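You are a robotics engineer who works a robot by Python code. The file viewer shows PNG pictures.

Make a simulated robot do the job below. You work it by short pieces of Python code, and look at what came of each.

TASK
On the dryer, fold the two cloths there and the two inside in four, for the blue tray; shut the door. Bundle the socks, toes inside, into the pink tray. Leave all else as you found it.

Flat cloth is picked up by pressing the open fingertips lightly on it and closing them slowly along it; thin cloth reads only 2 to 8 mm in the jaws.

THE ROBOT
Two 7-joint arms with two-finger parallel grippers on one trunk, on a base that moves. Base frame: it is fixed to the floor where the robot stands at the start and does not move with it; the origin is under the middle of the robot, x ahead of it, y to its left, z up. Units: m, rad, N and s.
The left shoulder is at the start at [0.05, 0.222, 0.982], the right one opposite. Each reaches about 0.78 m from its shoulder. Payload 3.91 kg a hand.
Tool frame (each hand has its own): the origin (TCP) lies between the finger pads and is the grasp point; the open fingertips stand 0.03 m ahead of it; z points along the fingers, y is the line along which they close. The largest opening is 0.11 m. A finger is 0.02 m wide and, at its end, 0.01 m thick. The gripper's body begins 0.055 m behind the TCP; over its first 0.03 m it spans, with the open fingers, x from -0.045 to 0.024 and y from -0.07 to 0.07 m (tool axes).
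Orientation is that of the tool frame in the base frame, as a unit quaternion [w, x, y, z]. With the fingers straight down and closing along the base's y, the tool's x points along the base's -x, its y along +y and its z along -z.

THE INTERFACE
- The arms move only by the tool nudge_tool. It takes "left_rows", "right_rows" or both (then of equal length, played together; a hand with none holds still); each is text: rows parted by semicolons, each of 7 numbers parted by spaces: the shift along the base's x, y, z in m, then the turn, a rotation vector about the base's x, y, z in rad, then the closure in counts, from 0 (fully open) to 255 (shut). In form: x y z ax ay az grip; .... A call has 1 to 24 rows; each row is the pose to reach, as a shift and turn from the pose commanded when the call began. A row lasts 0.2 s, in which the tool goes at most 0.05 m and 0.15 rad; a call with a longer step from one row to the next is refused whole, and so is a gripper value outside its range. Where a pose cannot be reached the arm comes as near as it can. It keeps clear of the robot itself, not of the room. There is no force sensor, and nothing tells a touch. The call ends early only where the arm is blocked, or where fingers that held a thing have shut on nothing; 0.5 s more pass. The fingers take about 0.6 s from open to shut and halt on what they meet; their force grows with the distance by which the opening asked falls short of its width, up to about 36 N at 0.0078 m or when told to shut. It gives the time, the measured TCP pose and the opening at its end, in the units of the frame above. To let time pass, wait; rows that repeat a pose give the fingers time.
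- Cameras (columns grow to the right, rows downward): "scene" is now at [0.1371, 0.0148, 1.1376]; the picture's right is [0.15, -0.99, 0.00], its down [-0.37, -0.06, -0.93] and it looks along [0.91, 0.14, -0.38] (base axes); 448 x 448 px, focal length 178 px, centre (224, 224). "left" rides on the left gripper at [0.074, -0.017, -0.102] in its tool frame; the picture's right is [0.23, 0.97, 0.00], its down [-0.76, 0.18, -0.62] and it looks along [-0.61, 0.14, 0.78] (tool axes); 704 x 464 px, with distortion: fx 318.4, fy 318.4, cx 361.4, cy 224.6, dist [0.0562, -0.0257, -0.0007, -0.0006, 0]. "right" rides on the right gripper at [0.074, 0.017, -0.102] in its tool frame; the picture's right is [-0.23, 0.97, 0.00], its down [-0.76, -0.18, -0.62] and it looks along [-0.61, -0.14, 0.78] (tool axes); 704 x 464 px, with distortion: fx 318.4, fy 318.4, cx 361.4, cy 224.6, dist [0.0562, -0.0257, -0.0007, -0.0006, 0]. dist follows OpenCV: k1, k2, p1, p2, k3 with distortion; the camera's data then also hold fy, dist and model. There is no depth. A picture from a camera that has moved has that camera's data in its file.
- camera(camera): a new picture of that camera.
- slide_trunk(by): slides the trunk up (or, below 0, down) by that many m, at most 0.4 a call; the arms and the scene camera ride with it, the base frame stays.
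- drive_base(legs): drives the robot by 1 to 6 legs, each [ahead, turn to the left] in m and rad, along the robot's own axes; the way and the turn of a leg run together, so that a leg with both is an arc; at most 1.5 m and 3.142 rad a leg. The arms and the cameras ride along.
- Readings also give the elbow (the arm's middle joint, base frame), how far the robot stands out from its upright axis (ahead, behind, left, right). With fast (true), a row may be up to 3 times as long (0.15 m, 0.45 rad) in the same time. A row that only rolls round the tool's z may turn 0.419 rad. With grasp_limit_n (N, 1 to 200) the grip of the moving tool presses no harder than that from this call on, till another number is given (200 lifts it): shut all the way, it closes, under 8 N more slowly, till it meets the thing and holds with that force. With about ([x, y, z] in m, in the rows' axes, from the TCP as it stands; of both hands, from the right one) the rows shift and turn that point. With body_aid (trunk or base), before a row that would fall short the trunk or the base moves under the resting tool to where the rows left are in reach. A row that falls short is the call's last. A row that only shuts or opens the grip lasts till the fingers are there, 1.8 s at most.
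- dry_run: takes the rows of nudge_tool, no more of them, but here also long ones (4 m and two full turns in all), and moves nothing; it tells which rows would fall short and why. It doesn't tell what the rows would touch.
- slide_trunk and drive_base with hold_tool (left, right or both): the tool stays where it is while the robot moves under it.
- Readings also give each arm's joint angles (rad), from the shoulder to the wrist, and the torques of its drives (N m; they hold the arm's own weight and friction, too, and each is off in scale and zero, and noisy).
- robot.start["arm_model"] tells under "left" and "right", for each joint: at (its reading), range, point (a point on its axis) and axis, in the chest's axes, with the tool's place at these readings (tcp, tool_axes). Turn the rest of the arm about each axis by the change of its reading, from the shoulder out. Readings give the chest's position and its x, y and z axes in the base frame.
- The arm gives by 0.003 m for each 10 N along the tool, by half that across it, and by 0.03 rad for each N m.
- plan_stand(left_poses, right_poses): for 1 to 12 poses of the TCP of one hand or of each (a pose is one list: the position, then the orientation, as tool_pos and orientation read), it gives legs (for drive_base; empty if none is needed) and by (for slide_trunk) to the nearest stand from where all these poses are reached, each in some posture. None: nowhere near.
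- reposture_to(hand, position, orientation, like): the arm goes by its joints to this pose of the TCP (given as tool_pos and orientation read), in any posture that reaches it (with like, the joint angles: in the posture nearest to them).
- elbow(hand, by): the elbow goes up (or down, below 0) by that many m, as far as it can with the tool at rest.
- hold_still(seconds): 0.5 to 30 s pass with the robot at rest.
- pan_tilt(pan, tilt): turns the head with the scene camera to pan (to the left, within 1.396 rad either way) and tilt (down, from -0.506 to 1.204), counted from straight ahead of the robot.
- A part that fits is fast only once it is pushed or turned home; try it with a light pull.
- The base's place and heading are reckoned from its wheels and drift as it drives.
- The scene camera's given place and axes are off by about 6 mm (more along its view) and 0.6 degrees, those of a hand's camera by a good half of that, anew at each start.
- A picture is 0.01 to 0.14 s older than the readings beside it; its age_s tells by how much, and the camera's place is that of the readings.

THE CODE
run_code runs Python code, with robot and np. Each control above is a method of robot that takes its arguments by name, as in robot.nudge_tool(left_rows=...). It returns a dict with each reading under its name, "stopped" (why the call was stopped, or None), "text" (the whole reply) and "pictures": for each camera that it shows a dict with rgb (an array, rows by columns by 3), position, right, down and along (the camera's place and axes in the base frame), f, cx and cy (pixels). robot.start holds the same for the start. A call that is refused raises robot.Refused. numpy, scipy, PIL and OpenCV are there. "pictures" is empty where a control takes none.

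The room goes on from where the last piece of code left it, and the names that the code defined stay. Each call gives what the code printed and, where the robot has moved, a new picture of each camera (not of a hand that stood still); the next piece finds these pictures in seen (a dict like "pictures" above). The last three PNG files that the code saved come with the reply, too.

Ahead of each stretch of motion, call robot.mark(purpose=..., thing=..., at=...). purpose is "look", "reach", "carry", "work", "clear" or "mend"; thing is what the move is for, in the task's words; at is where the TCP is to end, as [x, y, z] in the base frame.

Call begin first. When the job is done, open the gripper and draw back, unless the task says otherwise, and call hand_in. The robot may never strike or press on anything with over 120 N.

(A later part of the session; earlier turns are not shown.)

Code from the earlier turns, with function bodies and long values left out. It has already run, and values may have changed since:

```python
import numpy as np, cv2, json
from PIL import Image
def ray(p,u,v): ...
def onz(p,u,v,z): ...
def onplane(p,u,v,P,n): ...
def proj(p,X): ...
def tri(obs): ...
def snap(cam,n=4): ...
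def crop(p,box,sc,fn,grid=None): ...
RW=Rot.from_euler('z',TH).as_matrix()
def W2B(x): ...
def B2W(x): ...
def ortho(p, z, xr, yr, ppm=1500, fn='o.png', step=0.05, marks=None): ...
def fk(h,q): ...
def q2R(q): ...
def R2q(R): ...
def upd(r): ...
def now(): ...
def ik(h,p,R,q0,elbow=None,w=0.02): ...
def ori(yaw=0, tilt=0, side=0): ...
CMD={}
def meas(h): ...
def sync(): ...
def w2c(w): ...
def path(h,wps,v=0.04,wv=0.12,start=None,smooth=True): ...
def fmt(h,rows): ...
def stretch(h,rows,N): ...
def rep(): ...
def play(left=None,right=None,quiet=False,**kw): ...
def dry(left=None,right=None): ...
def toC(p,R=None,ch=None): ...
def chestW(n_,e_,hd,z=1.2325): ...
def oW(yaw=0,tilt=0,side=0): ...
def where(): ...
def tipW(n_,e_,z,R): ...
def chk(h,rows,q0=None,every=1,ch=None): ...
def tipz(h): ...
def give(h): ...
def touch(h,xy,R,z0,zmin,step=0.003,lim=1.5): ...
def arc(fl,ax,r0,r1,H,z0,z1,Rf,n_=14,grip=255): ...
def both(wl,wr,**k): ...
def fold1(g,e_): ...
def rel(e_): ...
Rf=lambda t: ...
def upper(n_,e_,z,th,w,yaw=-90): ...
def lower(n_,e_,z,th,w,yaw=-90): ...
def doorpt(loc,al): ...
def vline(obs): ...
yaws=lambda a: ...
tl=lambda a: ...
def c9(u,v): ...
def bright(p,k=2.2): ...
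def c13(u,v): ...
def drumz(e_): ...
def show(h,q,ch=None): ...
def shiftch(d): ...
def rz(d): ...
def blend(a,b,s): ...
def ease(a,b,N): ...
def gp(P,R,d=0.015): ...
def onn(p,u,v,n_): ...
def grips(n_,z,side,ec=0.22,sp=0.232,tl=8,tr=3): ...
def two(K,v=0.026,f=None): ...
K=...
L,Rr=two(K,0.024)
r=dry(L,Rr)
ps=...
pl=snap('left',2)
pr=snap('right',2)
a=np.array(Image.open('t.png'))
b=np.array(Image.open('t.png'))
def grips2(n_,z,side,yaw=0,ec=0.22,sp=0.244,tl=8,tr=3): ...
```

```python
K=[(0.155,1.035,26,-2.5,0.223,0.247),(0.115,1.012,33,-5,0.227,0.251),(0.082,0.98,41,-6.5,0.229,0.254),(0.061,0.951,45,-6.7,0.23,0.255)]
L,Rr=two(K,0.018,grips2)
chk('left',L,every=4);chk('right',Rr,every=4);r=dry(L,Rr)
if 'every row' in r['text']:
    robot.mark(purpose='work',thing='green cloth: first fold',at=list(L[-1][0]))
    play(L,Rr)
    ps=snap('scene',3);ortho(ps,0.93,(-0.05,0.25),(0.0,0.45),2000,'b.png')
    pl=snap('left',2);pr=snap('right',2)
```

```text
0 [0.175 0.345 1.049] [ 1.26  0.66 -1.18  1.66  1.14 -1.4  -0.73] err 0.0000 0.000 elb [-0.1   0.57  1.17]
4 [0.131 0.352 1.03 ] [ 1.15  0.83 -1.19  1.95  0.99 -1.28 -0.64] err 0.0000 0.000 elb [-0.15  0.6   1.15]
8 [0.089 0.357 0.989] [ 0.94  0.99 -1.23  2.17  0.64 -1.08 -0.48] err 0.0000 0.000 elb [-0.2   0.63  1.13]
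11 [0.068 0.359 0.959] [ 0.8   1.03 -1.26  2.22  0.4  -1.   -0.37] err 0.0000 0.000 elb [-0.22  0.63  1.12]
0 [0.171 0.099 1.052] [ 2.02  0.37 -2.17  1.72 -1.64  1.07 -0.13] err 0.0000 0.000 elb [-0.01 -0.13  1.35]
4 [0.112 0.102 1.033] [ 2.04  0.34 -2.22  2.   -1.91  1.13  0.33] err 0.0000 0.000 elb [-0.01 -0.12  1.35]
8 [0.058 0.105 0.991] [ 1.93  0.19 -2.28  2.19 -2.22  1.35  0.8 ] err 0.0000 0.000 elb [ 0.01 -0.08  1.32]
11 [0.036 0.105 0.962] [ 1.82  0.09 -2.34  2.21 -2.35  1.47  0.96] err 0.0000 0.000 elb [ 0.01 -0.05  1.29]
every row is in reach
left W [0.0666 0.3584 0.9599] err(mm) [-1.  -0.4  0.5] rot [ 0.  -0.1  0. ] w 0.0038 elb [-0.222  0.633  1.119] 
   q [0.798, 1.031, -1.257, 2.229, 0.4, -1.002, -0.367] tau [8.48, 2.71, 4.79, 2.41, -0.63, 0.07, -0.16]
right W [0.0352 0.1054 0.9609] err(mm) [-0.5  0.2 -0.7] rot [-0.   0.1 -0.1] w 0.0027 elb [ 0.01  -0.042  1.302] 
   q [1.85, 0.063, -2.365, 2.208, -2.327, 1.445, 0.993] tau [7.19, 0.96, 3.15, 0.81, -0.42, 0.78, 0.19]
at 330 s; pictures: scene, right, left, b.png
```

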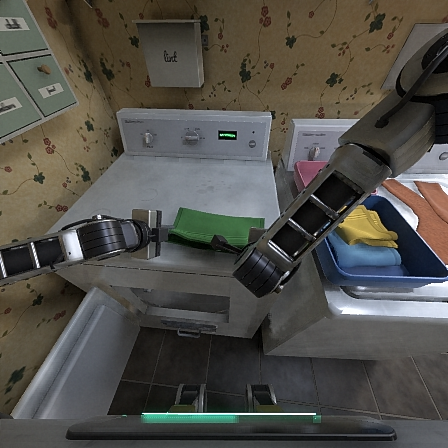

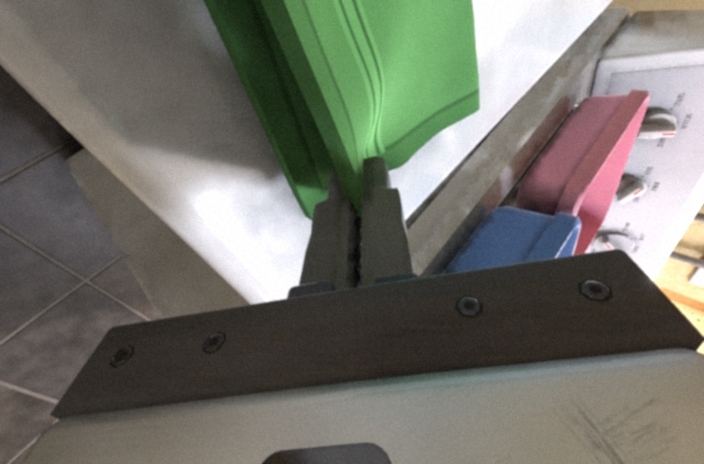

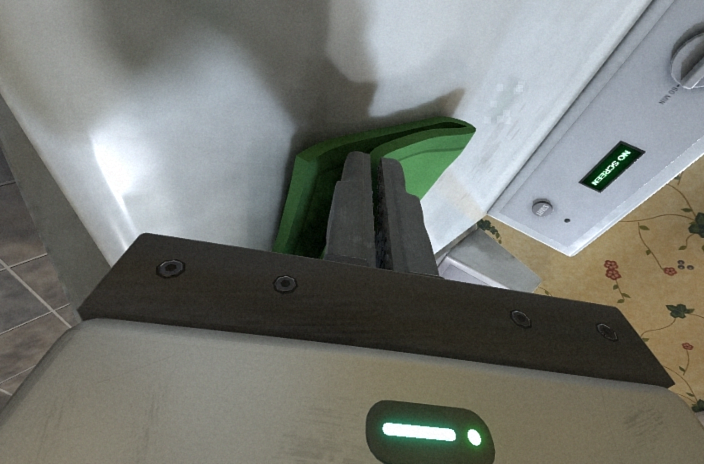

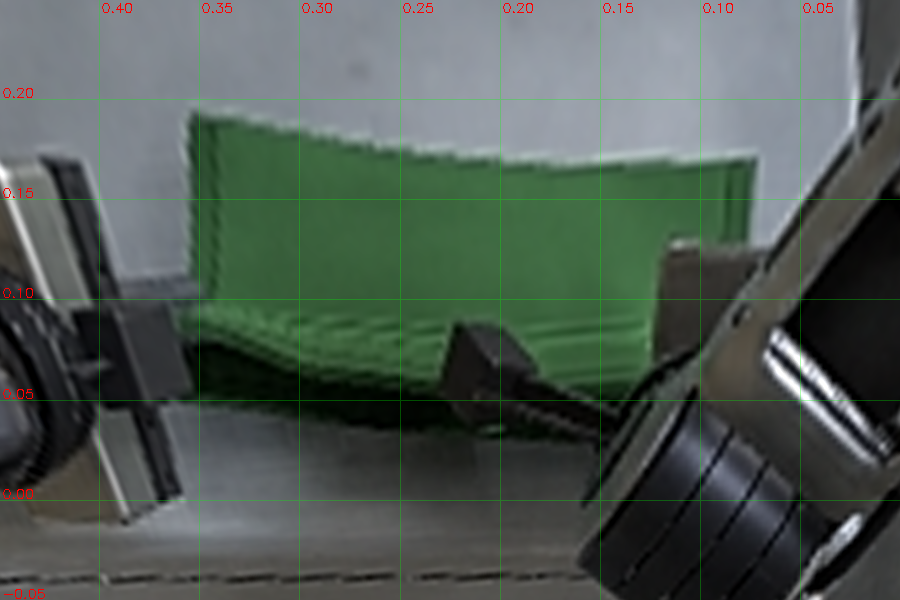

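```python
Pl,Rl=CMD['left'];Pr,Rr_=CMD['right']
def opened(P,R,w): return P+R[:,1]*(w-0.004)/2
wl=[(opened(Pl,Rl,0.018),Rl,w2c(0.018),0.03,3),(opened(Pl,Rl,0.018)+RW@np.array([-0.012,0.028,0.004]),Rl,w2c(0.018),0.012),(W2B([0.06,0.39,1.0]),oW(-70,5,25),w2c(0.04),0.03),(W2B([0.115,0.345,1.03]),oW(-6,0,-5),w2c(0.056),0.03)]
wr=[(opened(Pr,Rr_,0.018),Rr_,w2c(0.018),0.03,3),(opened(Pr,Rr_,0.018)+RW@np.array([-0.034,-0.012,0.012]),Rr_,w2c(0.018),0.013),(W2B([0.0,0.06,1.02]),oW(-90,0,35),w2c(0.05),0.03),(W2B([0.04,-0.01,1.10]),oW(-90,-15,25),w2c(0.08),0.03)]
L,Rr=both(wl,wr,wv=0.14);print(len(L),len(Rr))
# pad the shorter one at its end
n_=max(len(L),len(Rr));L+= [L[-1]]*(n_-len(L));Rr+=[Rr[-1]]*(n_-len(Rr))
chk('left',L,every=4);chk('right',Rr,every=4);r=dry(L,Rr)
if 'every row' in r['text']:
    robot.mark(purpose='clear',thing='green cloth',at=list(L[6][0]))
    play(L[:7],Rr[:7],quiet=True)
    robot.mark(purpose='reach',thing='left end of the green cloth',at=list(W2B([0.115,0.345,0.955])))
    play(L[7:],Rr[7:])
    ps=snap('scene',3);ortho(ps,0.93,(-0.05,0.25),(0.0,0.45),2000,'b.png')
    pl=snap('left',2);ortho(pl,0.93,(-0.0,0.25),(0.15,0.45),3000,'a.png',step=0.025)
```

```text
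19 12
0 [0.069 0.359 0.961] [ 0.8   1.03 -1.25  2.22  0.41 -1.   -0.37] err 0.0000 0.000 elb [-0.22  0.63  1.12]
4 [0.065 0.378 0.967] [ 0.81  1.1  -1.25  2.24  0.45 -0.95 -0.39] err 0.0000 0.000 elb [-0.24  0.64  1.13]
8 [0.06  0.389 0.992] [ 0.97  0.98 -1.18  2.22  0.76 -1.42 -0.23] err 0.0000 0.000 elb [-0.19  0.63  1.14]
12 [0.078 0.375 1.01 ] [ 1.06  0.76 -1.09  1.99  1.   -1.72  0.12] err 0.0000 0.000 elb [-0.14  0.59  1.13]
16 [0.103 0.355 1.023] [ 1.09  0.59 -0.99  1.72  1.16 -1.85  0.49] err 0.0000 0.000 elb [-0.11  0.55  1.13]
18 [0.115 0.345 1.03 ] [ 1.11  0.52 -0.93  1.58  1.22 -1.88  0.67] err 0.0000 0.000 elb [-0.09  0.53  1.12]
0 [0.037 0.105 0.963] [ 1.86  0.07 -2.36  2.21 -2.32  1.44  0.99] err 0.0000 0.000 elb [ 0.01 -0.04  1.3 ]
4 [0.018 0.097 0.975] [ 1.88  0.08 -2.34  2.3  -2.31  1.49  1.03] err 0.0000 0.000 elb [ 0.01 -0.05  1.31]
7 [-0.    0.06  1.02] [ 2.1   0.39 -2.33  2.5  -2.24  1.24  0.78] err 0.0020 0.007 elb [-0.02 -0.14  1.36]
8 [0.01  0.042 1.04 ] [ 2.18  0.59 -2.32  2.5  -2.16  1.13  0.58] err 0.0057 0.022 elb [-0.05 -0.2   1.37]
9 [0.02  0.025 1.06 ] [ 2.25  0.79 -2.33  2.5  -2.06  1.05  0.36] err 0.0041 0.017 elb [-0.08 -0.25  1.36]
12 [ 0.04 -0.01  1.1 ] [ 2.41  1.11 -2.34  2.43 -1.74  0.98 -0.09] err 0.0000 0.000 elb [-0.15 -0.31  1.33]
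16 [ 0.04 -0.01  1.1 ] [ 2.41  1.11 -2.34  2.43 -1.74  0.98 -0.09] err 0.0000 0.000 elb [-0.15 -0.31  1.33]
18 [ 0.04 -0.01  1.1 ] [ 2.41  1.11 -2.34  2.43 -1.74  0.98 -0.09] err 0.0000 0.000 elb [-0.15 -0.31  1.33]
right hand would fall short: row 9, 10, 11, 12 (row 9: joint 4 at its end (1 is at the shoulder); short by 0.028 m and 0.07 rad; another posture of the arm reaches the last pose; with body_aid the robot looks for a place from which the rows are in reach)
at 330 s; pictures: scene
```

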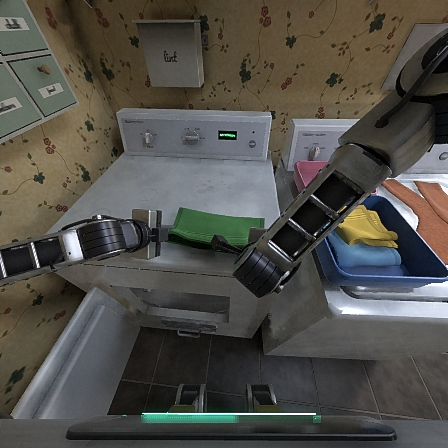

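```python
wr=[(opened(Pr,Rr_,0.018),Rr_,w2c(0.018),0.03,3),(opened(Pr,Rr_,0.018)+RW@np.array([-0.034,-0.012,0.012]),Rr_,w2c(0.018),0.013),(W2B([0.02,0.07,1.025]),oW(-90,0,28),w2c(0.05),0.03),(W2B([0.11,-0.02,1.10]),oW(-90,-5,22),w2c(0.07),0.03),(W2B([0.14,-0.14,1.14]),oW(-90,-8,20),w2c(0.08),0.03)]
L,Rr=both(wl,wr,wv=0.14);print(len(L),len(Rr))
n_=max(len(L),len(Rr));L+= [L[-1]]*(n_-len(L));Rr+=[Rr[-1]]*(n_-len(Rr))
chk('right',Rr,every=3);r=dry(L,Rr)
if 'every row' in r['text']:
    robot.mark(purpose='clear',thing='green cloth',at=list(L[6][0]))
    play(L[:7],Rr[:7],quiet=True)
    robot.mark(purpose='reach',thing='left end of the green cloth',at=list(W2B([0.115,0.345,0.955])))
    play(L[7:],Rr[7:])
    ps=snap('scene',3);ortho(ps,0.93,(-0.05,0.25),(0.0,0.45),2000,'b.png')
    pl=snap('left',2);ortho(pl,0.93,(-0.0,0.25),(0.15,0.45),3000,'a.png',step=0.025)
```

```text
19 19
0 [0.037 0.105 0.963] [ 1.86  0.07 -2.36  2.21 -2.32  1.44  0.99] err 0.0000 0.000 elb [ 0.01 -0.04  1.3 ]
3 [0.029 0.101 0.971] [ 1.88  0.08 -2.35  2.25 -2.31  1.46  1.  ] err 0.0000 0.000 elb [ 0.01 -0.05  1.31]
6 [0.011 0.085 0.994] [ 1.97  0.2  -2.31  2.38 -2.25  1.38  0.92] err 0.0000 0.000 elb [ 0.   -0.08  1.34]
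9 [0.038 0.052 1.04 ] [ 2.19  0.56 -2.31  2.36 -1.97  1.05  0.39] err 0.0000 0.000 elb [-0.05 -0.19  1.37]
12 [ 0.092 -0.002  1.085] [ 2.33  0.82 -2.35  2.2  -1.68  0.99 -0.14] err 0.0000 0.000 elb [-0.09 -0.26  1.37]
15 [ 0.122 -0.068  1.116] [ 2.4   1.03 -2.36  2.05 -1.5   1.07 -0.54] err 0.0000 0.000 elb [-0.13 -0.3   1.34]
18 [ 0.14 -0.14  1.14] [ 2.46  1.19 -2.36  1.88 -1.39  1.18 -0.86] err 0.0000 0.000 elb [-0.16 -0.33  1.32]
every row is in reach
left W [0.1144 0.3446 1.0302] err(mm) [-0.6 -0.4  0.2] rot [0.  0.1 0. ] w 0.0548 elb [-0.094  0.544  1.144] 
   q [1.183, 0.564, -1.056, 1.585, 1.307, -1.805, 0.702] tau [13.07, 0.61, 5.53, 2.2, -0.15, 0.01, -0.14]
right W [ 0.1395 -0.1399  1.1402] err(mm) [-0.5  0.1  0.2] rot [-0.  -0.1 -0. ] w 0.0807 elb [-0.161 -0.332  1.299] 
   q [2.295, 1.244, -2.147, 1.888, -1.45, 1.258, -0.845] tau [5.47, -5.49, 5.05, -1.01, -0.19, -0.48, 0.17]
at 335 s; pictures: scene, right, left, b.png, a.png
```

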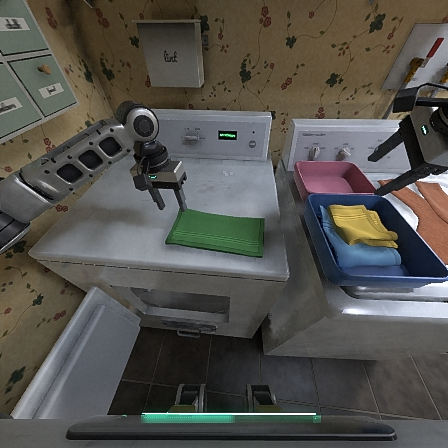

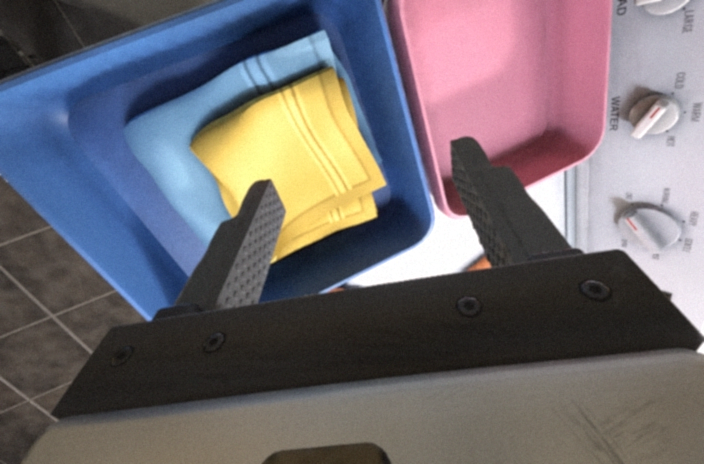

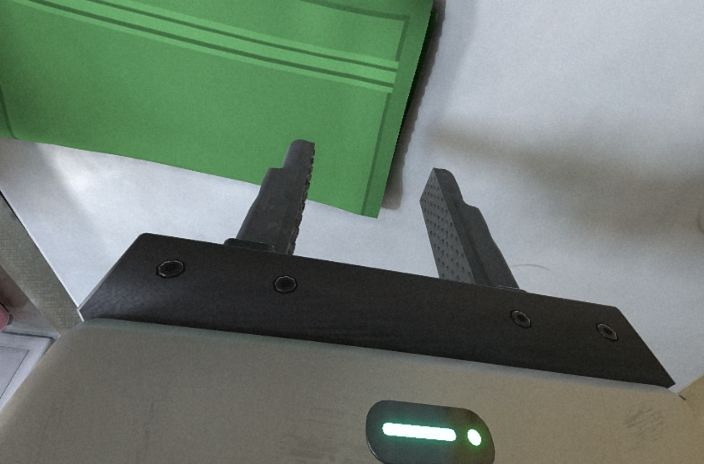

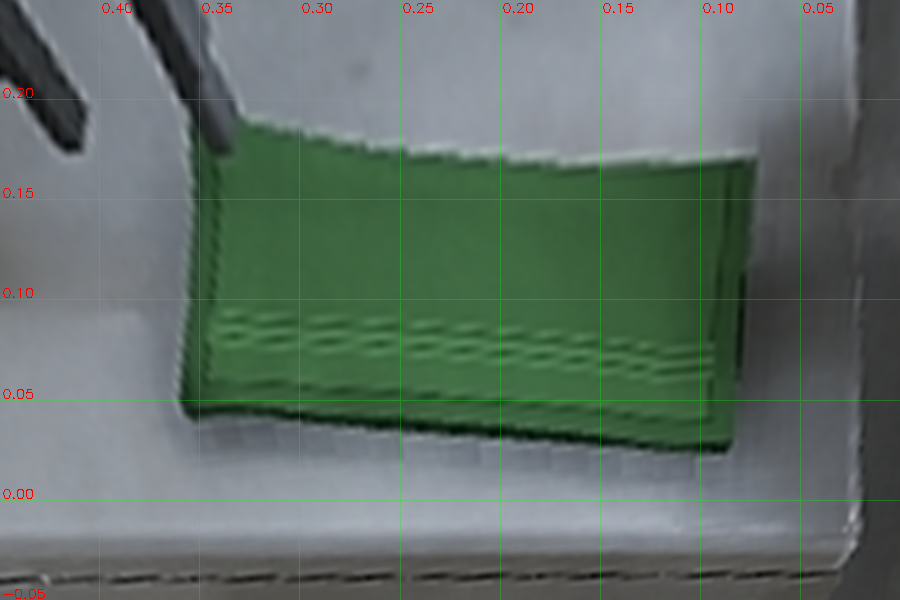

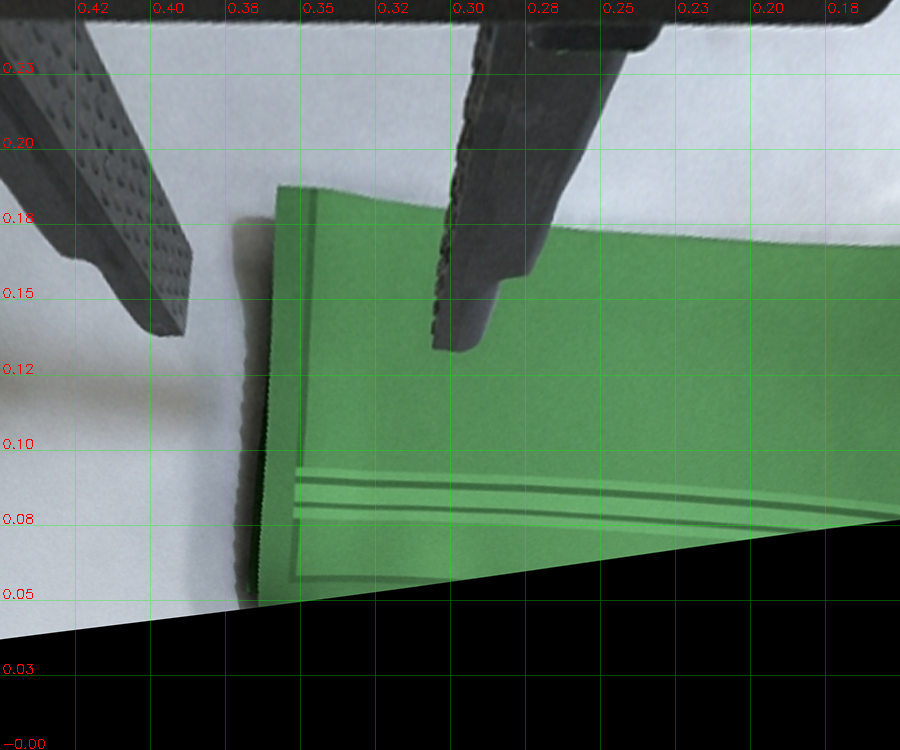

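```python
R2=oW(-4.5,0,-6)
xy=(0.116,0.343)
play(left=path('left',[(tipW(*xy,0.945,R2),R2,w2c(0.056),0.03)]),quiet=True)
z=touch('left',xy,R2,0.929,0.919,step=0.003,lim=1.8)
```

```text
cmd 0.9290 tip 0.9296 give 0.6 [12.73, 0.97, 5.43, 2.46, -0.07, -0.08, -0.09] [ 0.1 -0.1 -0.2]
cmd 0.9260 tip 0.9263 give 0.3 [13.23, -0.23, 5.28, 2.95, -0.13, 0.01, -0.12] [ 0.  -0.2 -0.2]
cmd 0.9230 tip 0.9242 give 1.2 [11.89, 0.11, 4.97, 2.24, -0.13, -0.02, -0.11] [ 0.  -0.2 -0.2]
cmd 0.9200 tip 0.9237 give 3.7 [10.61, 0.0, 4.0, 1.59, -0.26, 0.02, -0.11] [-0.1 -0.2 -0.2]
at 338 s; pictures: scene, left
```

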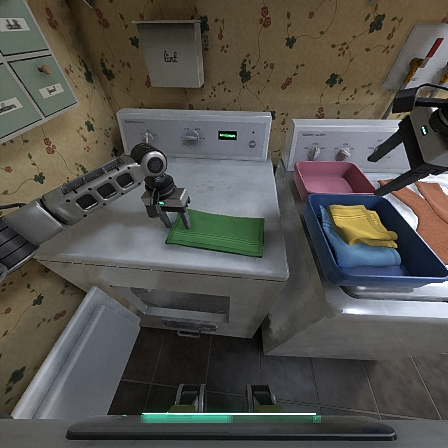

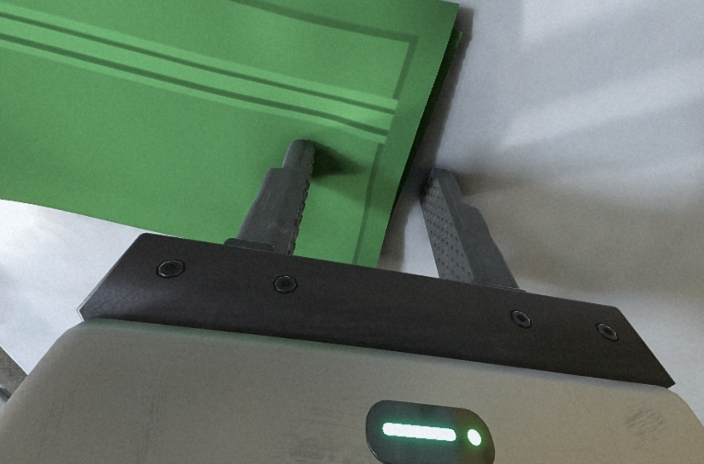

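```python
P=tipW(*xy,0.9205,R2)
play(left=path('left',[(P,R2,245,0.03,10),(P,R2,255,0.03,2)]))
ps=snap('scene',3);ortho(ps,0.93,(-0.05,0.25),(0.0,0.45),2000,'b.png')
```

```text
left W [0.1159 0.3446 0.9544] err(mm) [-0.4 -1.5  4.1] rot [-0.2  0.2 -0.4] w 0.0119 elb [-0.108  0.543  1.111] 
   q [1.049, 0.562, -1.094, 1.527, 1.213, -1.649, 0.651] tau [10.24, 1.02, 2.71, 1.08, -0.41, -0.36, -0.09]
right W [ 0.1388 -0.1399  1.14  ] err(mm) [-1.2  0.1  0. ] rot [-0.  -0.1 -0. ] w 0.0807 elb [-0.161 -0.333  1.299] 
   q [2.295, 1.243, -2.149, 1.89, -1.45, 1.258, -0.843] tau [5.89, -5.0, 5.09, -1.44, -0.12, -0.45, 0.15]
at 342 s; pictures: scene, left, b.png
```

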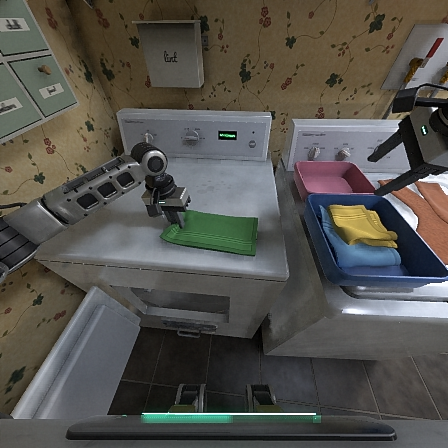

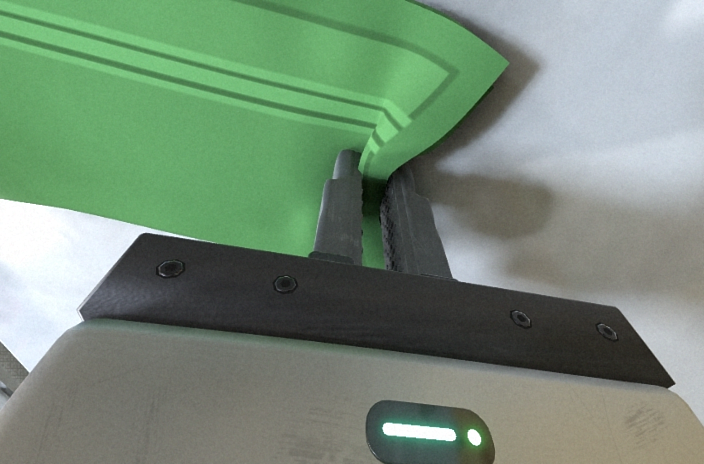

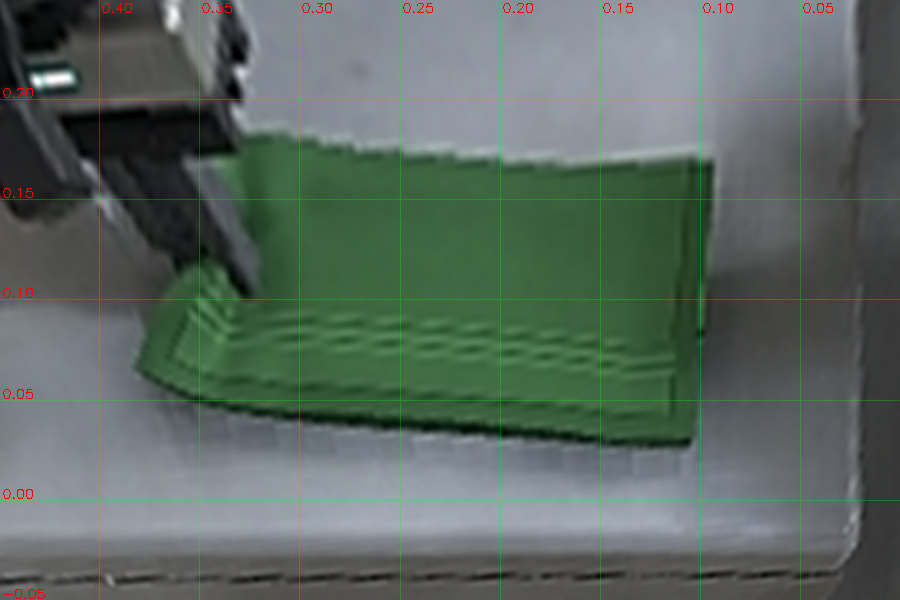

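```python
ax=np.array([np.sin(np.radians(-4.3)),-np.cos(np.radians(4.3))]);print(ax)
fl=np.array([0.116,0.343])+ax*0.101
w=arc(fl,ax,0.101,0.101,0.062,0.926,0.943,lambda t:oW(-4.5,0,-6+46*t),n_=16)
L=path('left',w);chk('left',L,every=4);r=dry(L,None)
if 'every row' in r['text']:
    robot.mark(purpose='work',thing='green cloth: second fold',at=list(L[-1][0]))
    play(L,None)
    ps=snap('scene',3);ortho(ps,0.935,(-0.05,0.25),(0.0,0.45),2000,'b.png')
```

```text
[-0.075  -0.9972]
0 [0.116 0.343 0.969] [ 1.09  0.55 -1.11  1.55  1.19 -1.7   0.7 ] err 0.0000 0.000 elb [-0.1   0.54  1.12]
4 [0.112 0.294 1.013] [ 1.22  0.36 -1.19  1.54  1.13 -1.91  0.87] err 0.0000 0.000 elb [-0.06  0.49  1.14]
8 [0.106 0.212 1.025] [ 1.35  0.06 -1.38  1.35  1.14 -2.    1.03] err 0.0000 0.000 elb [-0.03  0.4   1.17]
12 [0.101 0.143 1.   ] [ 1.38 -0.29 -1.57  0.97  1.12 -2.    1.03] err 0.0000 0.000 elb [-0.04  0.3   1.18]
14 [0.1   0.125 0.978] [ 1.33 -0.39 -1.61  0.83  1.03 -2.    1.  ] err 0.0056 0.025 elb [-0.05  0.27  1.17]
15 [0.099 0.122 0.966] [ 1.29 -0.39 -1.62  0.84  0.99 -2.    1.01] err 0.0116 0.054 elb [-0.05  0.27  1.16]
left hand would fall short: row 15, 16 (row 15: joint 2, 6 at its end (1 is at the shoulder); short by 0.006 m and 0.017 rad; no clear posture reaches the last pose from here; it does with the base 0.1 m ahead and 0.0 to the left; it does with the tool turned by [-0.192, 0.175, 0.0] rad about the base axes; with body_aid the robot looks for a place from which the rows are in reach)
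at 342 s; pictures: scene
```

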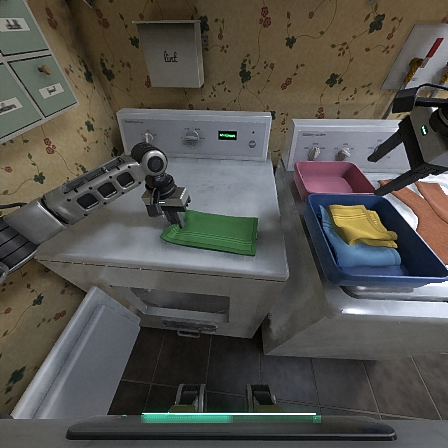

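```python
w=arc(fl,ax,0.101,0.101,0.062,0.926,0.942,lambda t:oW(-4.5,4*t,-6+36*t),n_=16)
L=path('left',w);chk('left',L,every=4);r=dry(L,None)
if 'every row' in r['text']:
    robot.mark(purpose='work',thing='green cloth: second fold',at=list(L[-1][0]))
    play(L,None)
    ps=snap('scene',3);ortho(ps,0.935,(-0.05,0.25),(0.0,0.45),2000,'b.png')
```

```text
0 [0.116 0.343 0.969] [ 1.08  0.55 -1.1   1.55  1.2  -1.7   0.69] err 0.0000 0.000 elb [-0.1   0.54  1.12]
4 [0.112 0.296 1.012] [ 1.2   0.39 -1.17  1.57  1.14 -1.87  0.87] err 0.0000 0.000 elb [-0.07  0.5   1.14]
8 [0.105 0.215 1.025] [ 1.28  0.11 -1.27  1.44  1.07 -1.98  1.02] err 0.0000 0.000 elb [-0.04  0.42  1.15]
12 [0.1   0.147 1.001] [ 1.3  -0.17 -1.4   1.16  0.99 -1.99  1.07] err 0.0000 0.000 elb [-0.04  0.33  1.16]
15 [0.098 0.127 0.968] [ 1.26 -0.32 -1.51  0.96  0.93 -1.96  1.06] err 0.0000 0.000 elb [-0.05  0.29  1.15]
every row is in reach
left W [0.097  0.1263 0.9688] err(mm) [-0.9 -0.5  0.9] rot [ 0.1  0.1 -0.1] w 0.0113 elb [-0.041  0.288  1.195] 
   q [1.449, -0.335, -1.798, 0.96, 1.304, -1.803, 1.143] tau [12.81, -1.28, 3.5, -0.37, -0.43, -0.69, -0.22]
right W [ 0.1392 -0.1395  1.1396] err(mm) [-0.8  0.5 -0.4] rot [-0.  -0.1 -0. ] w 0.0807 elb [-0.161 -0.332  1.302] 
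   q [2.325, 1.237, -2.185, 1.89, -1.442, 1.246, -0.845] tau [5.71, -4.96, 5.07, -1.53, -0.11, -0.45, 0.15]
at 346 s; pictures: scene, left, b.png
```

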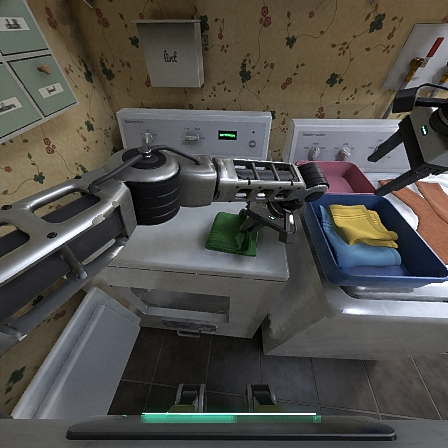

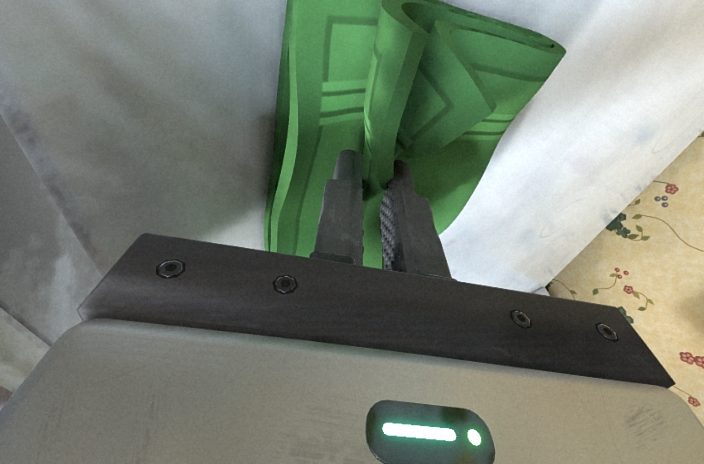

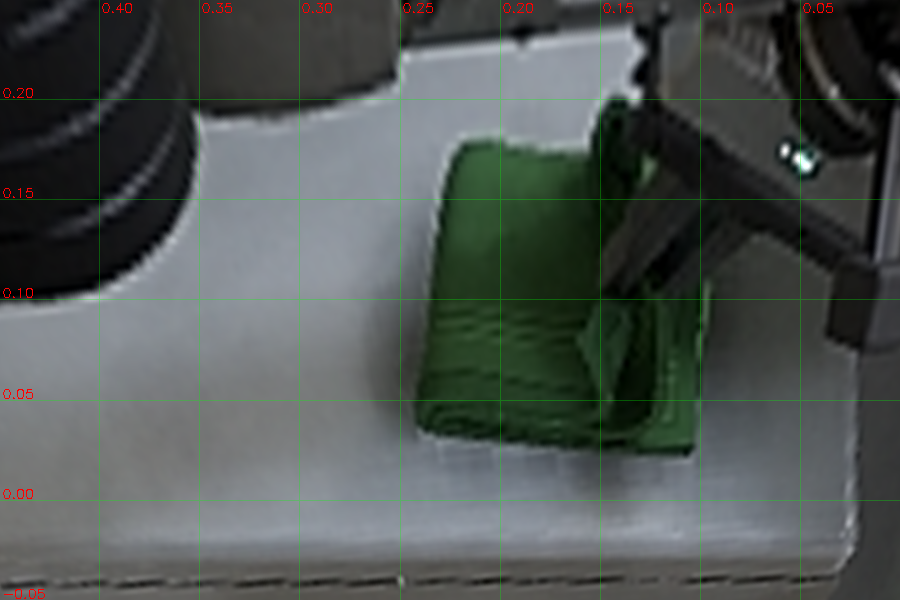

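```python
def lf(n_,e_,z,side,w,tilt=4,yaw=-4.5):
    R=oW(yaw,tilt,side);return (W2B([n_,e_,z])-R[:,1]*w/2-0.03*R[:,2],R,w2c(w))
w=[lf(0.101,0.150,0.946,20,0.035)+(0.03,3),lf(0.100,0.138,0.945,10,0.05)+(0.01,2),lf(0.096,0.085,0.943,8,0.05)+(0.009,),lf(0.096,0.075,0.985,8,0.05)+(0.03,)]
L=path('left',w)
L2=path('left',[(W2B([0.10,0.16,1.07]),oW(-10,10,0),w2c(0.05)),(W2B([0.06,0.33,1.08]),oW(-20,25,-10),w2c(0.05)),(W2B([0.05,0.42,1.08]),oW(-25,35,-10),w2c(0.05))],v=0.04,start=L[-1])
chk('left',L+L2,every=4);r=dry(L+L2,None)
if 'every row' in r['text']:
    robot.mark(purpose='work',thing='green cloth: stroke the hem flat',at=list(L[-2][0]))
    play(L,None)
    ps=snap('scene',3);ortho(ps,0.935,(-0.05,0.25),(0.0,0.45),2000,'b.png')
```

```text
0 [0.098 0.126 0.968] [ 1.45 -0.3  -1.77  1.01  1.31 -1.77  1.16] err 0.0000 0.000 elb [-0.04  0.3   1.2 ]
4 [0.096 0.108 0.97 ] [ 1.43 -0.15 -1.65  1.18  1.33 -1.6   1.18] err 0.0000 0.000 elb [-0.03  0.34  1.19]
8 [0.093 0.074 0.969] [ 1.42 -0.26 -1.64  1.06  1.33 -1.58  1.17] err 0.0000 0.000 elb [-0.04  0.31  1.19]
12 [0.092 0.046 1.011] [ 1.49 -0.35 -1.58  0.98  1.37 -1.64  1.15] err 0.0000 0.000 elb [-0.04  0.28  1.21]
16 [0.1  0.16 1.07] [ 1.55  0.17 -1.46  1.56  1.39 -1.6   1.11] err 0.0000 0.000 elb [-0.03  0.44  1.23]
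20 [0.068 0.296 1.078] [ 1.45  0.8  -1.36  2.06  1.37 -1.36  0.82] err 0.0000 0.000 elb [-0.12  0.6   1.21]
24 [0.05 0.42 1.08] [ 1.32  1.33 -1.29  2.15  1.56 -1.    0.22] err 0.0000 0.000 elb [-0.26  0.67  1.22]
every row is in reach
left W [0.0906 0.0465 1.0113] err(mm) [-1.3  0.2  0.1] rot [-0.  -0.1 -0.3] w 0.0502 elb [-0.04   0.285  1.209] 
   q [1.482, -0.342, -1.581, 0.986, 1.367, -1.641, 1.15] tau [12.87, -2.03, 4.51, 0.98, -0.24, -0.29, -0.05]
right W [ 0.1389 -0.1397  1.1385] err(mm) [-1.1  0.3 -1.5] rot [ 0.1 -0.1  0. ] w 0.0807 elb [-0.161 -0.332  1.302] 
   q [2.323, 1.239, -2.187, 1.892, -1.445, 1.244, -0.843] tau [6.19, -5.91, 5.31, -2.0, -0.06, -0.39, 0.1]
at 349 s; pictures: scene, left, b.png
```

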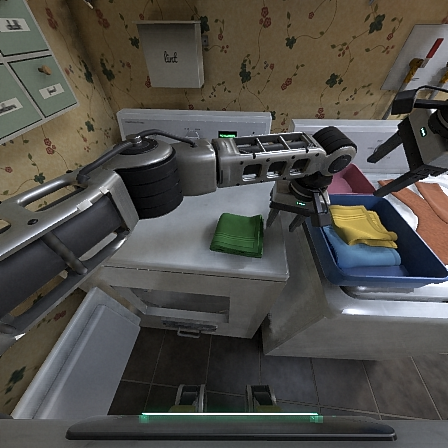

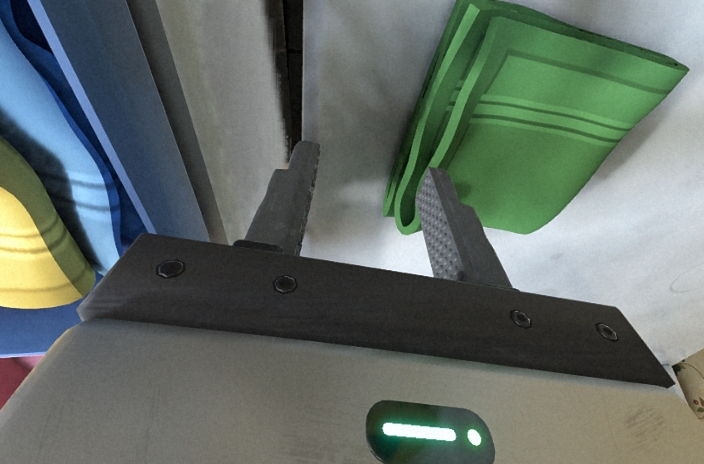

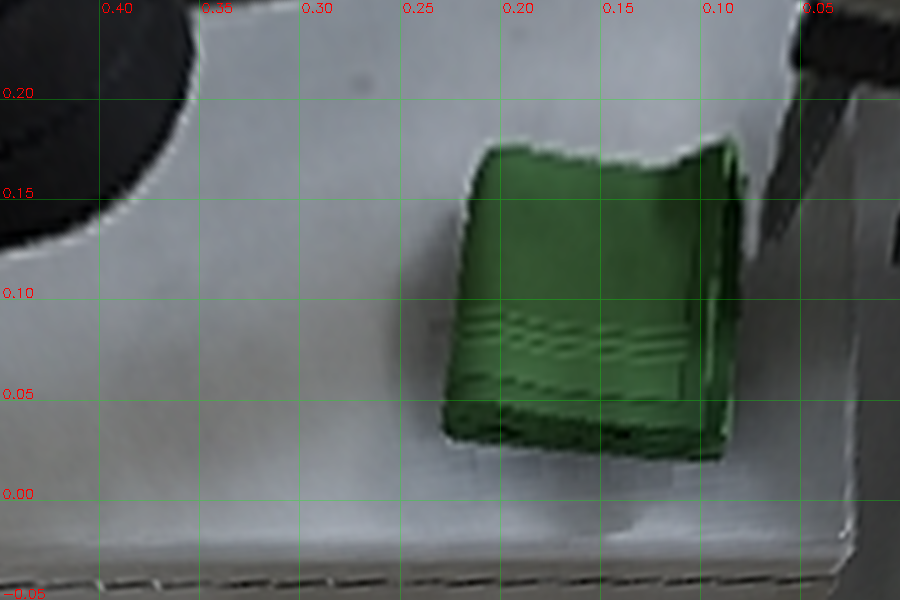

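```python
prT=snap('right',3)
L2=path('left',[(W2B([0.10,0.16,1.07]),oW(-10,10,0),w2c(0.05)),(W2B([0.07,0.32,1.06]),oW(-10,30,-5),w2c(0.05)),(W2B([0.07,0.42,1.04]),oW(-5,45,0),w2c(0.05))],v=0.04)
ep=0.163
Rr=path('right',[(W2B([0.14,-0.12,1.14]),None,None,0.03,3),(W2B([0.14,0.0,1.11]),oW(-92,-3,22),30,0.04),(upper(0.075,ep,1.0,29,0.11,-95)+(0.04,))])
print(len(L2),len(Rr))
chk('left',L2,every=4);chk('right',Rr,every=3);r=dry(L2,Rr)
Image.fromarray(prT['rgb']).resize((1056,696),Image.LANCZOS).save('a.png')
```

```text
12 13
0 [0.094 0.075 1.026] [ 1.5  -0.2  -1.55  1.17  1.37 -1.63  1.17] err 0.0000 0.000 elb [-0.03  0.33  1.21]
4 [0.094 0.192 1.068] [ 1.53  0.31 -1.46  1.73  1.33 -1.56  1.13] err 0.0000 0.000 elb [-0.04  0.48  1.22]
8 [0.07 0.32 1.06] [ 1.43  0.88 -1.44  2.19  1.1  -1.29  1.04] err 0.0000 0.000 elb [-0.14  0.61  1.21]
11 [0.07 0.42 1.04] [ 1.28  1.23 -1.49  2.32  0.68 -1.06  1.12] err 0.0000 0.000 elb [-0.24  0.66  1.2 ]
0 [ 0.14  -0.133  1.14 ] [ 2.32  1.22 -2.18  1.89 -1.44  1.24 -0.83] err 0.0000 0.000 elb [-0.16 -0.33  1.31]
3 [ 0.14  -0.09   1.132] [ 2.29  1.1  -2.18  1.94 -1.48  1.19 -0.66] err 0.0000 0.000 elb [-0.13 -0.31  1.32]
6 [0.14 0.   1.11] [ 2.2   0.8  -2.16  1.97 -1.58  1.13 -0.3 ] err 0.0000 0.000 elb [-0.08 -0.25  1.35]
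9 [0.076 0.084 1.055] [ 2.08  0.51 -2.14  2.16 -1.83  1.14  0.27] err 0.0000 0.000 elb [-0.03 -0.17  1.35]
12 [0.013 0.168 1.   ] [ 1.91  0.1  -2.09  2.12 -1.96  1.29  0.72] err 0.0000 0.000 elb [ 0.01 -0.05  1.32]
every row is in reach
at 349 s; pictures: scene, a.png
```

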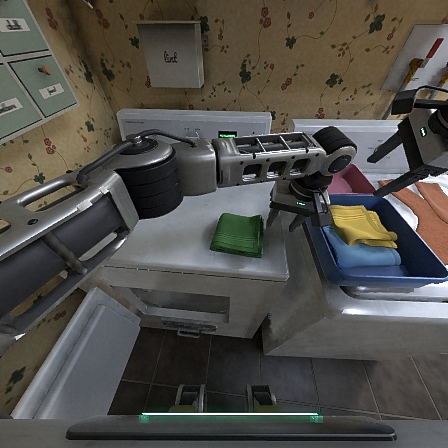

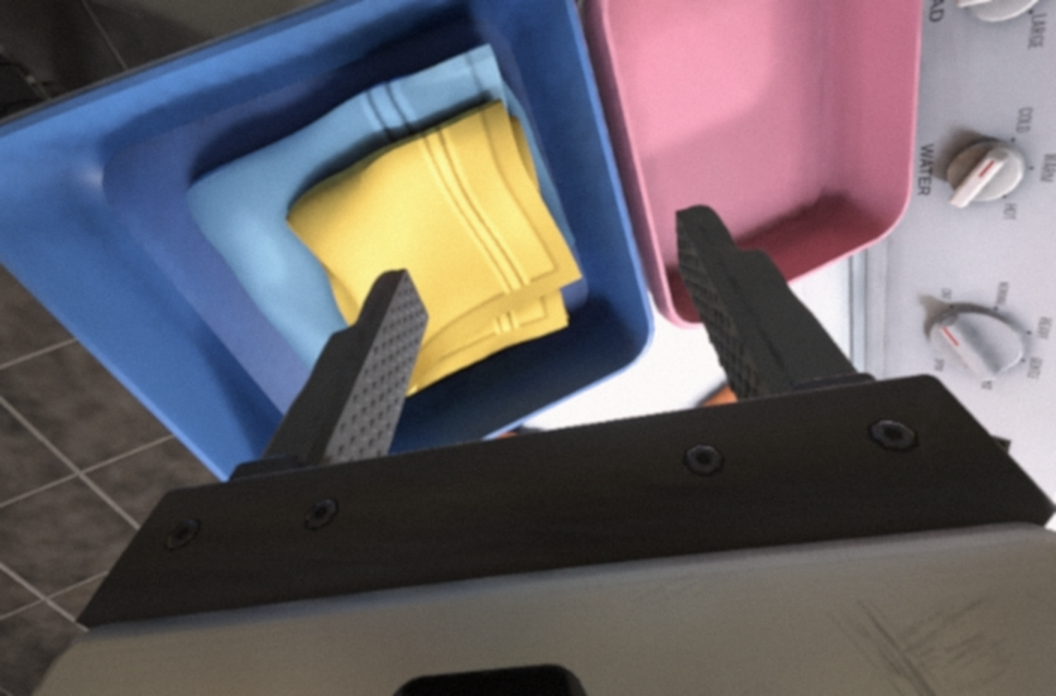

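```python
L2=path('left',[(W2B([0.11,0.16,1.06]),oW(-8,10,0),w2c(0.05)),(W2B([0.14,0.30,1.05]),oW(-2,28,0),w2c(0.05)),(W2B([0.17,0.40,1.03]),oW(5,45,0),w2c(0.05))],v=0.04)
chk('left',L2,every=4);r=dry(L2,Rr)
robot.mark(purpose='reach',thing='folded green cloth',at=list(upper(0.068,ep,0.934,29,0.11,-95)[0]))
play(L2,Rr[:6] if False else Rr)
pr=snap('right',2);ps=snap('scene',3);ortho(pr,0.935,(-0.05,0.25),(0.0,0.3),3000,'b.png',step=0.025)
```

```text
0 [0.096 0.075 1.023] [ 1.5  -0.21 -1.55  1.16  1.37 -1.63  1.17] err 0.0000 0.000 elb [-0.03  0.33  1.21]
4 [0.117 0.195 1.057] [ 1.53  0.27 -1.49  1.63  1.3  -1.54  1.13] err 0.0000 0.000 elb [-0.04  0.47  1.22]
8 [0.15  0.333 1.043] [ 1.46  0.71 -1.54  1.91  0.94 -1.31  1.17] err 0.0000 0.000 elb [-0.11  0.58  1.21]
10 [0.17 0.4  1.03] [ 1.38  0.88 -1.56  1.93  0.66 -1.14  1.25] err 0.0000 0.000 elb [-0.14  0.61  1.19]
every row is in reach
left W [0.1705 0.3987 1.0295] err(mm) [ 0.5 -1.3 -0.5] rot [ 0.1 -0.  -0.2] w 0.0502 elb [-0.143  0.611  1.197] 
   q [1.398, 0.876, -1.592, 1.93, 0.668, -1.131, 1.26] tau [11.55, -0.36, 6.05, 1.39, -0.79, 0.08, -0.01]
right W [0.0121 0.1686 0.9988] err(mm) [-0.4  0.1 -0.8] rot [ 0.2 -0.1  0.1] w 0.1099 elb [ 0.004 -0.049  1.326] 
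   q [1.92, 0.096, -2.103, 2.122, -1.958, 1.274, 0.728] tau [7.32, 2.11, 3.91, -0.67, -0.32, 0.27, 0.12]
at 353 s; pictures: scene, right, left, b.png
```

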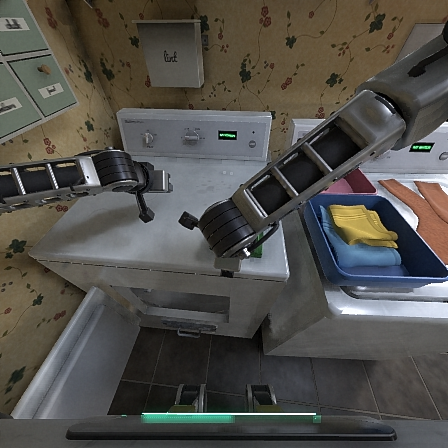

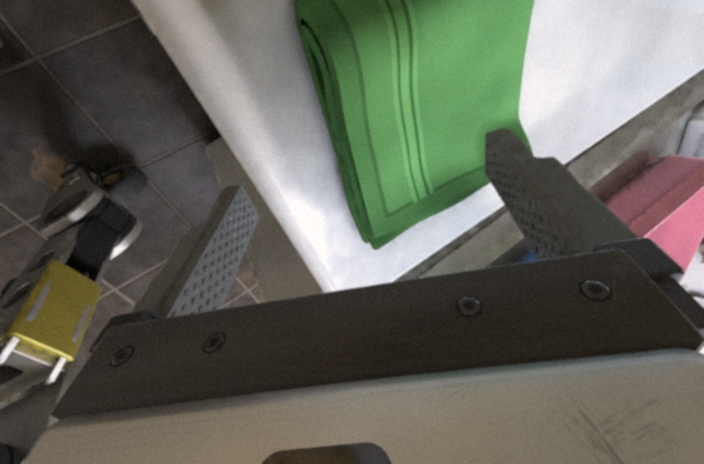

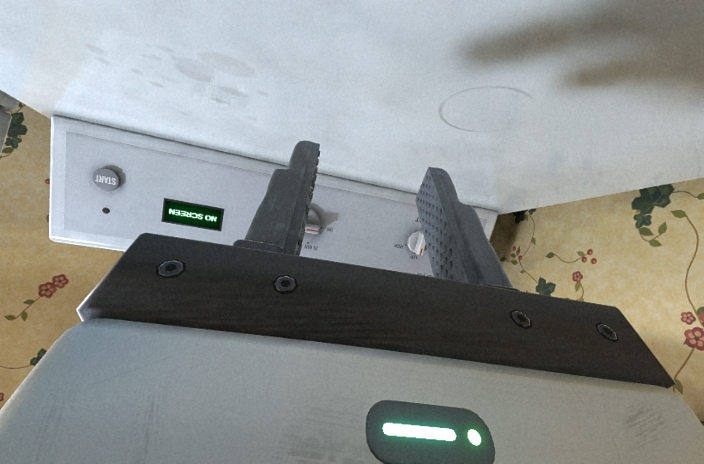

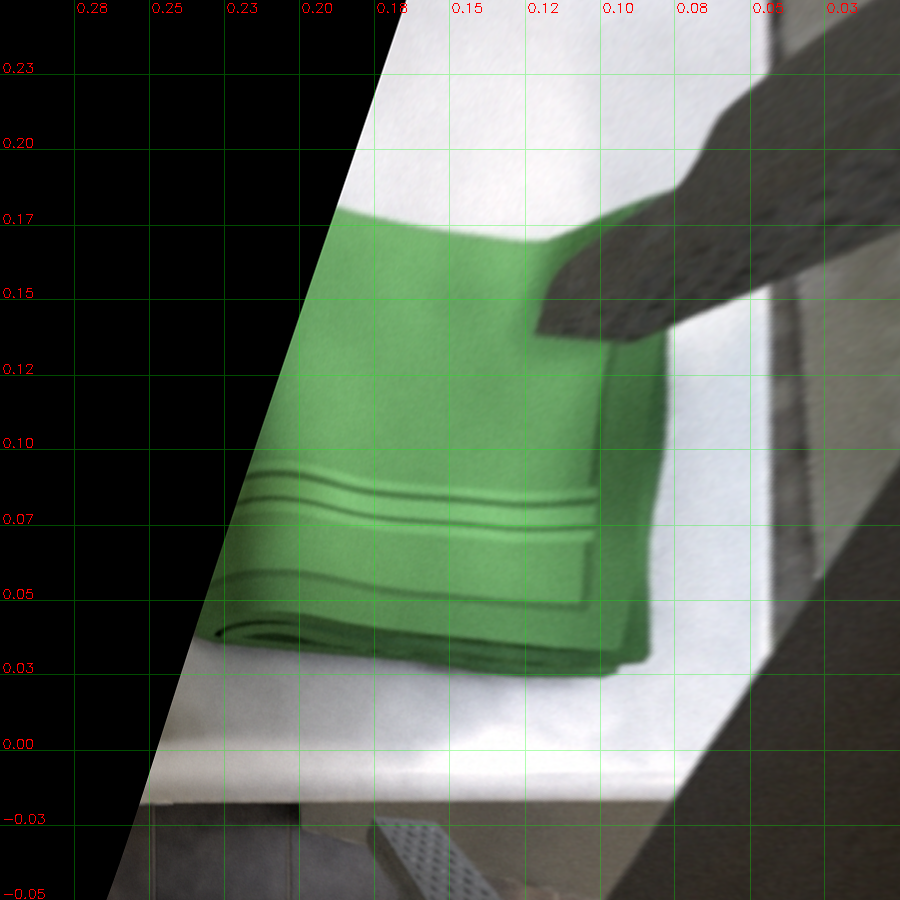

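```python
ep=0.162
play(right=path('right',[upper(0.072,ep,0.95,29,0.11,-95)+(0.025,),upper(0.072,ep,0.933,29,0.11,-95)+(0.009,)]),quiet=True);print(give('right'))
rows=path('right',[upper(0.002,ep,0.932,40,0.095,-92)+(0.012,)])
r=dry(None,rows)
robot.mark(purpose='work',thing='folded green cloth: slide it over the edge to grasp it',at=list(rows[-1][0]))
play(right=rows)
pr=snap('right',2);ortho(pr,0.935,(-0.08,0.2),(0.0,0.3),3000,'b.png',step=0.025)
```

```text
0.7259378993668131
every row is in reach
left W [0.1701 0.3989 1.0298] err(mm) [ 0.1 -1.1 -0.2] rot [ 0.1 -0.  -0.2] w 0.0502 elb [-0.143  0.611  1.198] 
   q [1.398, 0.876, -1.593, 1.932, 0.668, -1.131, 1.26] tau [11.09, 0.01, 6.48, 0.67, -0.69, 0.13, -0.07]
right W [-0.0538  0.1643  0.9252] err(mm) [-0.1  0.4  0.8] rot [-0.2 -0.3  0.1] w 0.0948 elb [0.004 0.028 1.245] 
   q [1.655, -0.169, -2.283, 2.19, -2.316, 1.573, 1.138] tau [5.49, 0.62, 3.16, 2.62, 0.05, -0.19, 0.16]
at 356 s; pictures: scene, right, b.png
```

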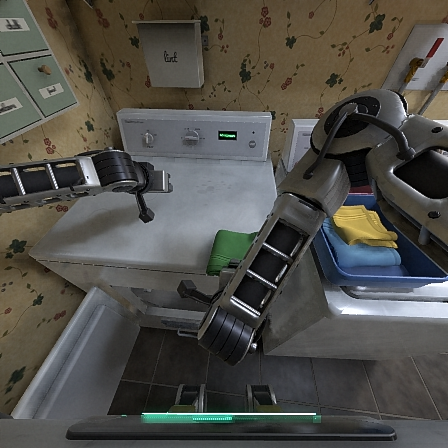

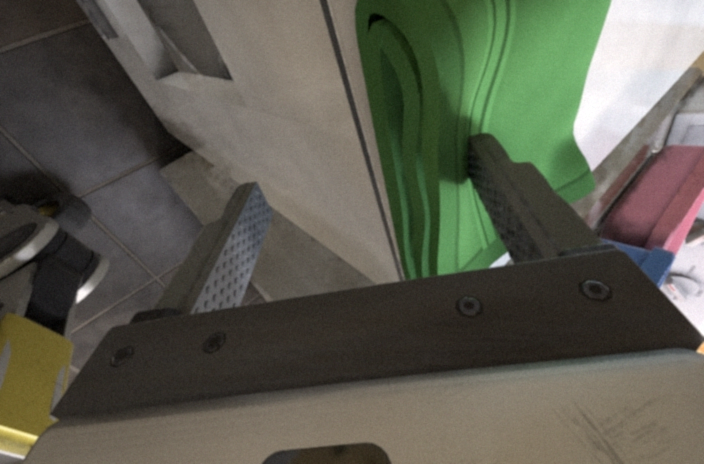

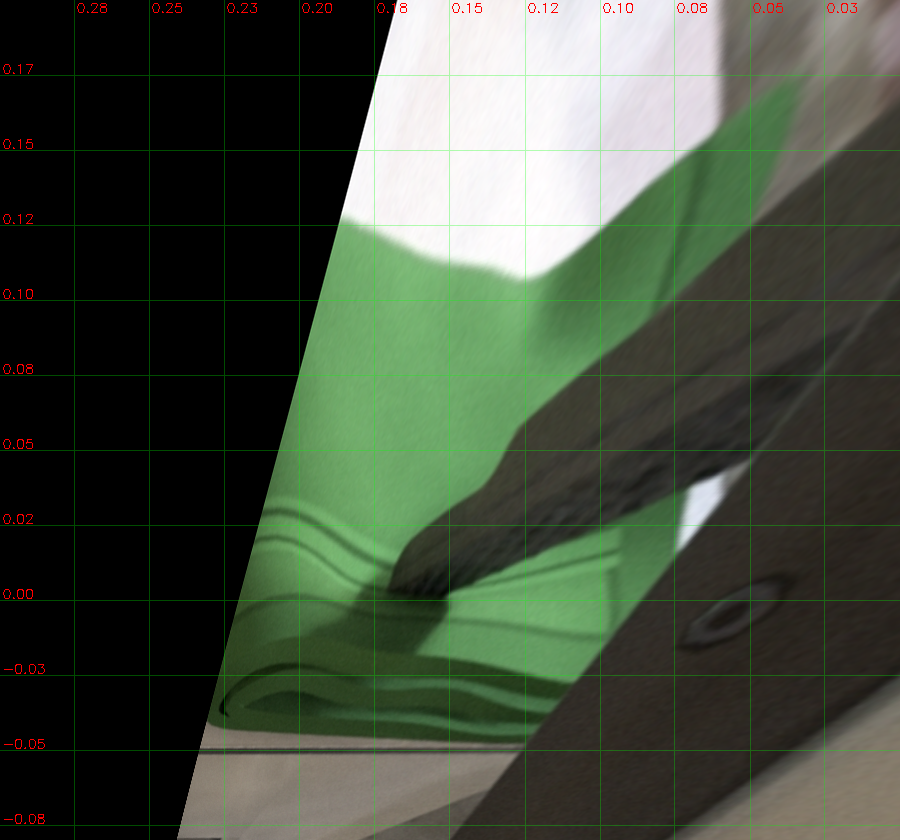

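```python
rows=[upper(0.002,ep,0.932+dz,40,w_,-92) for w_,dz in [(0.08,0),(0.066,0),(0.052,0),(0.04,0),(0.03,0.001),(0.022,0.002),(0.015,0.003)]]
P,R,_=upper(0.002,ep,0.935,40,0.013,-92);rows+=[(P,R,255)]*3
robot.mark(purpose='reach',thing='folded green cloth',at=list(P))
play(right=rows)
pr=snap('right',2)
# tray geometry from two right-camera views and the scene
ortho(prT,0.97,(-0.1,0.3),(-0.33,0.02),2200,'a.png',step=0.025)
ps=snap('scene',3);ortho(psT if 'psT' in globals() and False else ps,0.97,(-0.1,0.3),(-0.33,0.02),2200,'b.png',step=0.025)
```

```text
left W [0.1695 0.3987 1.0303] err(mm) [-0.5 -1.3  0.3] rot [ 0.1 -0.  -0.2] w 0.0502 elb [-0.143  0.611  1.198] 
   q [1.398, 0.878, -1.592, 1.932, 0.668, -1.133, 1.26] tau [11.45, 0.0, 6.47, 1.35, -0.7, 0.06, -0.1]
right W [-0.0245  0.1633  0.9539] err(mm) [-2.2  0.4  0.1] rot [-0.2  0.   0.1] w 0.0127 elb [0.009 0.001 1.276] 
   q [1.756, -0.075, -2.225, 2.203, -2.267, 1.504, 1.021] tau [6.42, 1.34, 2.97, -0.04, -0.51, 0.56, 0.23]
at 358 s; pictures: scene, right, a.png, b.png
```

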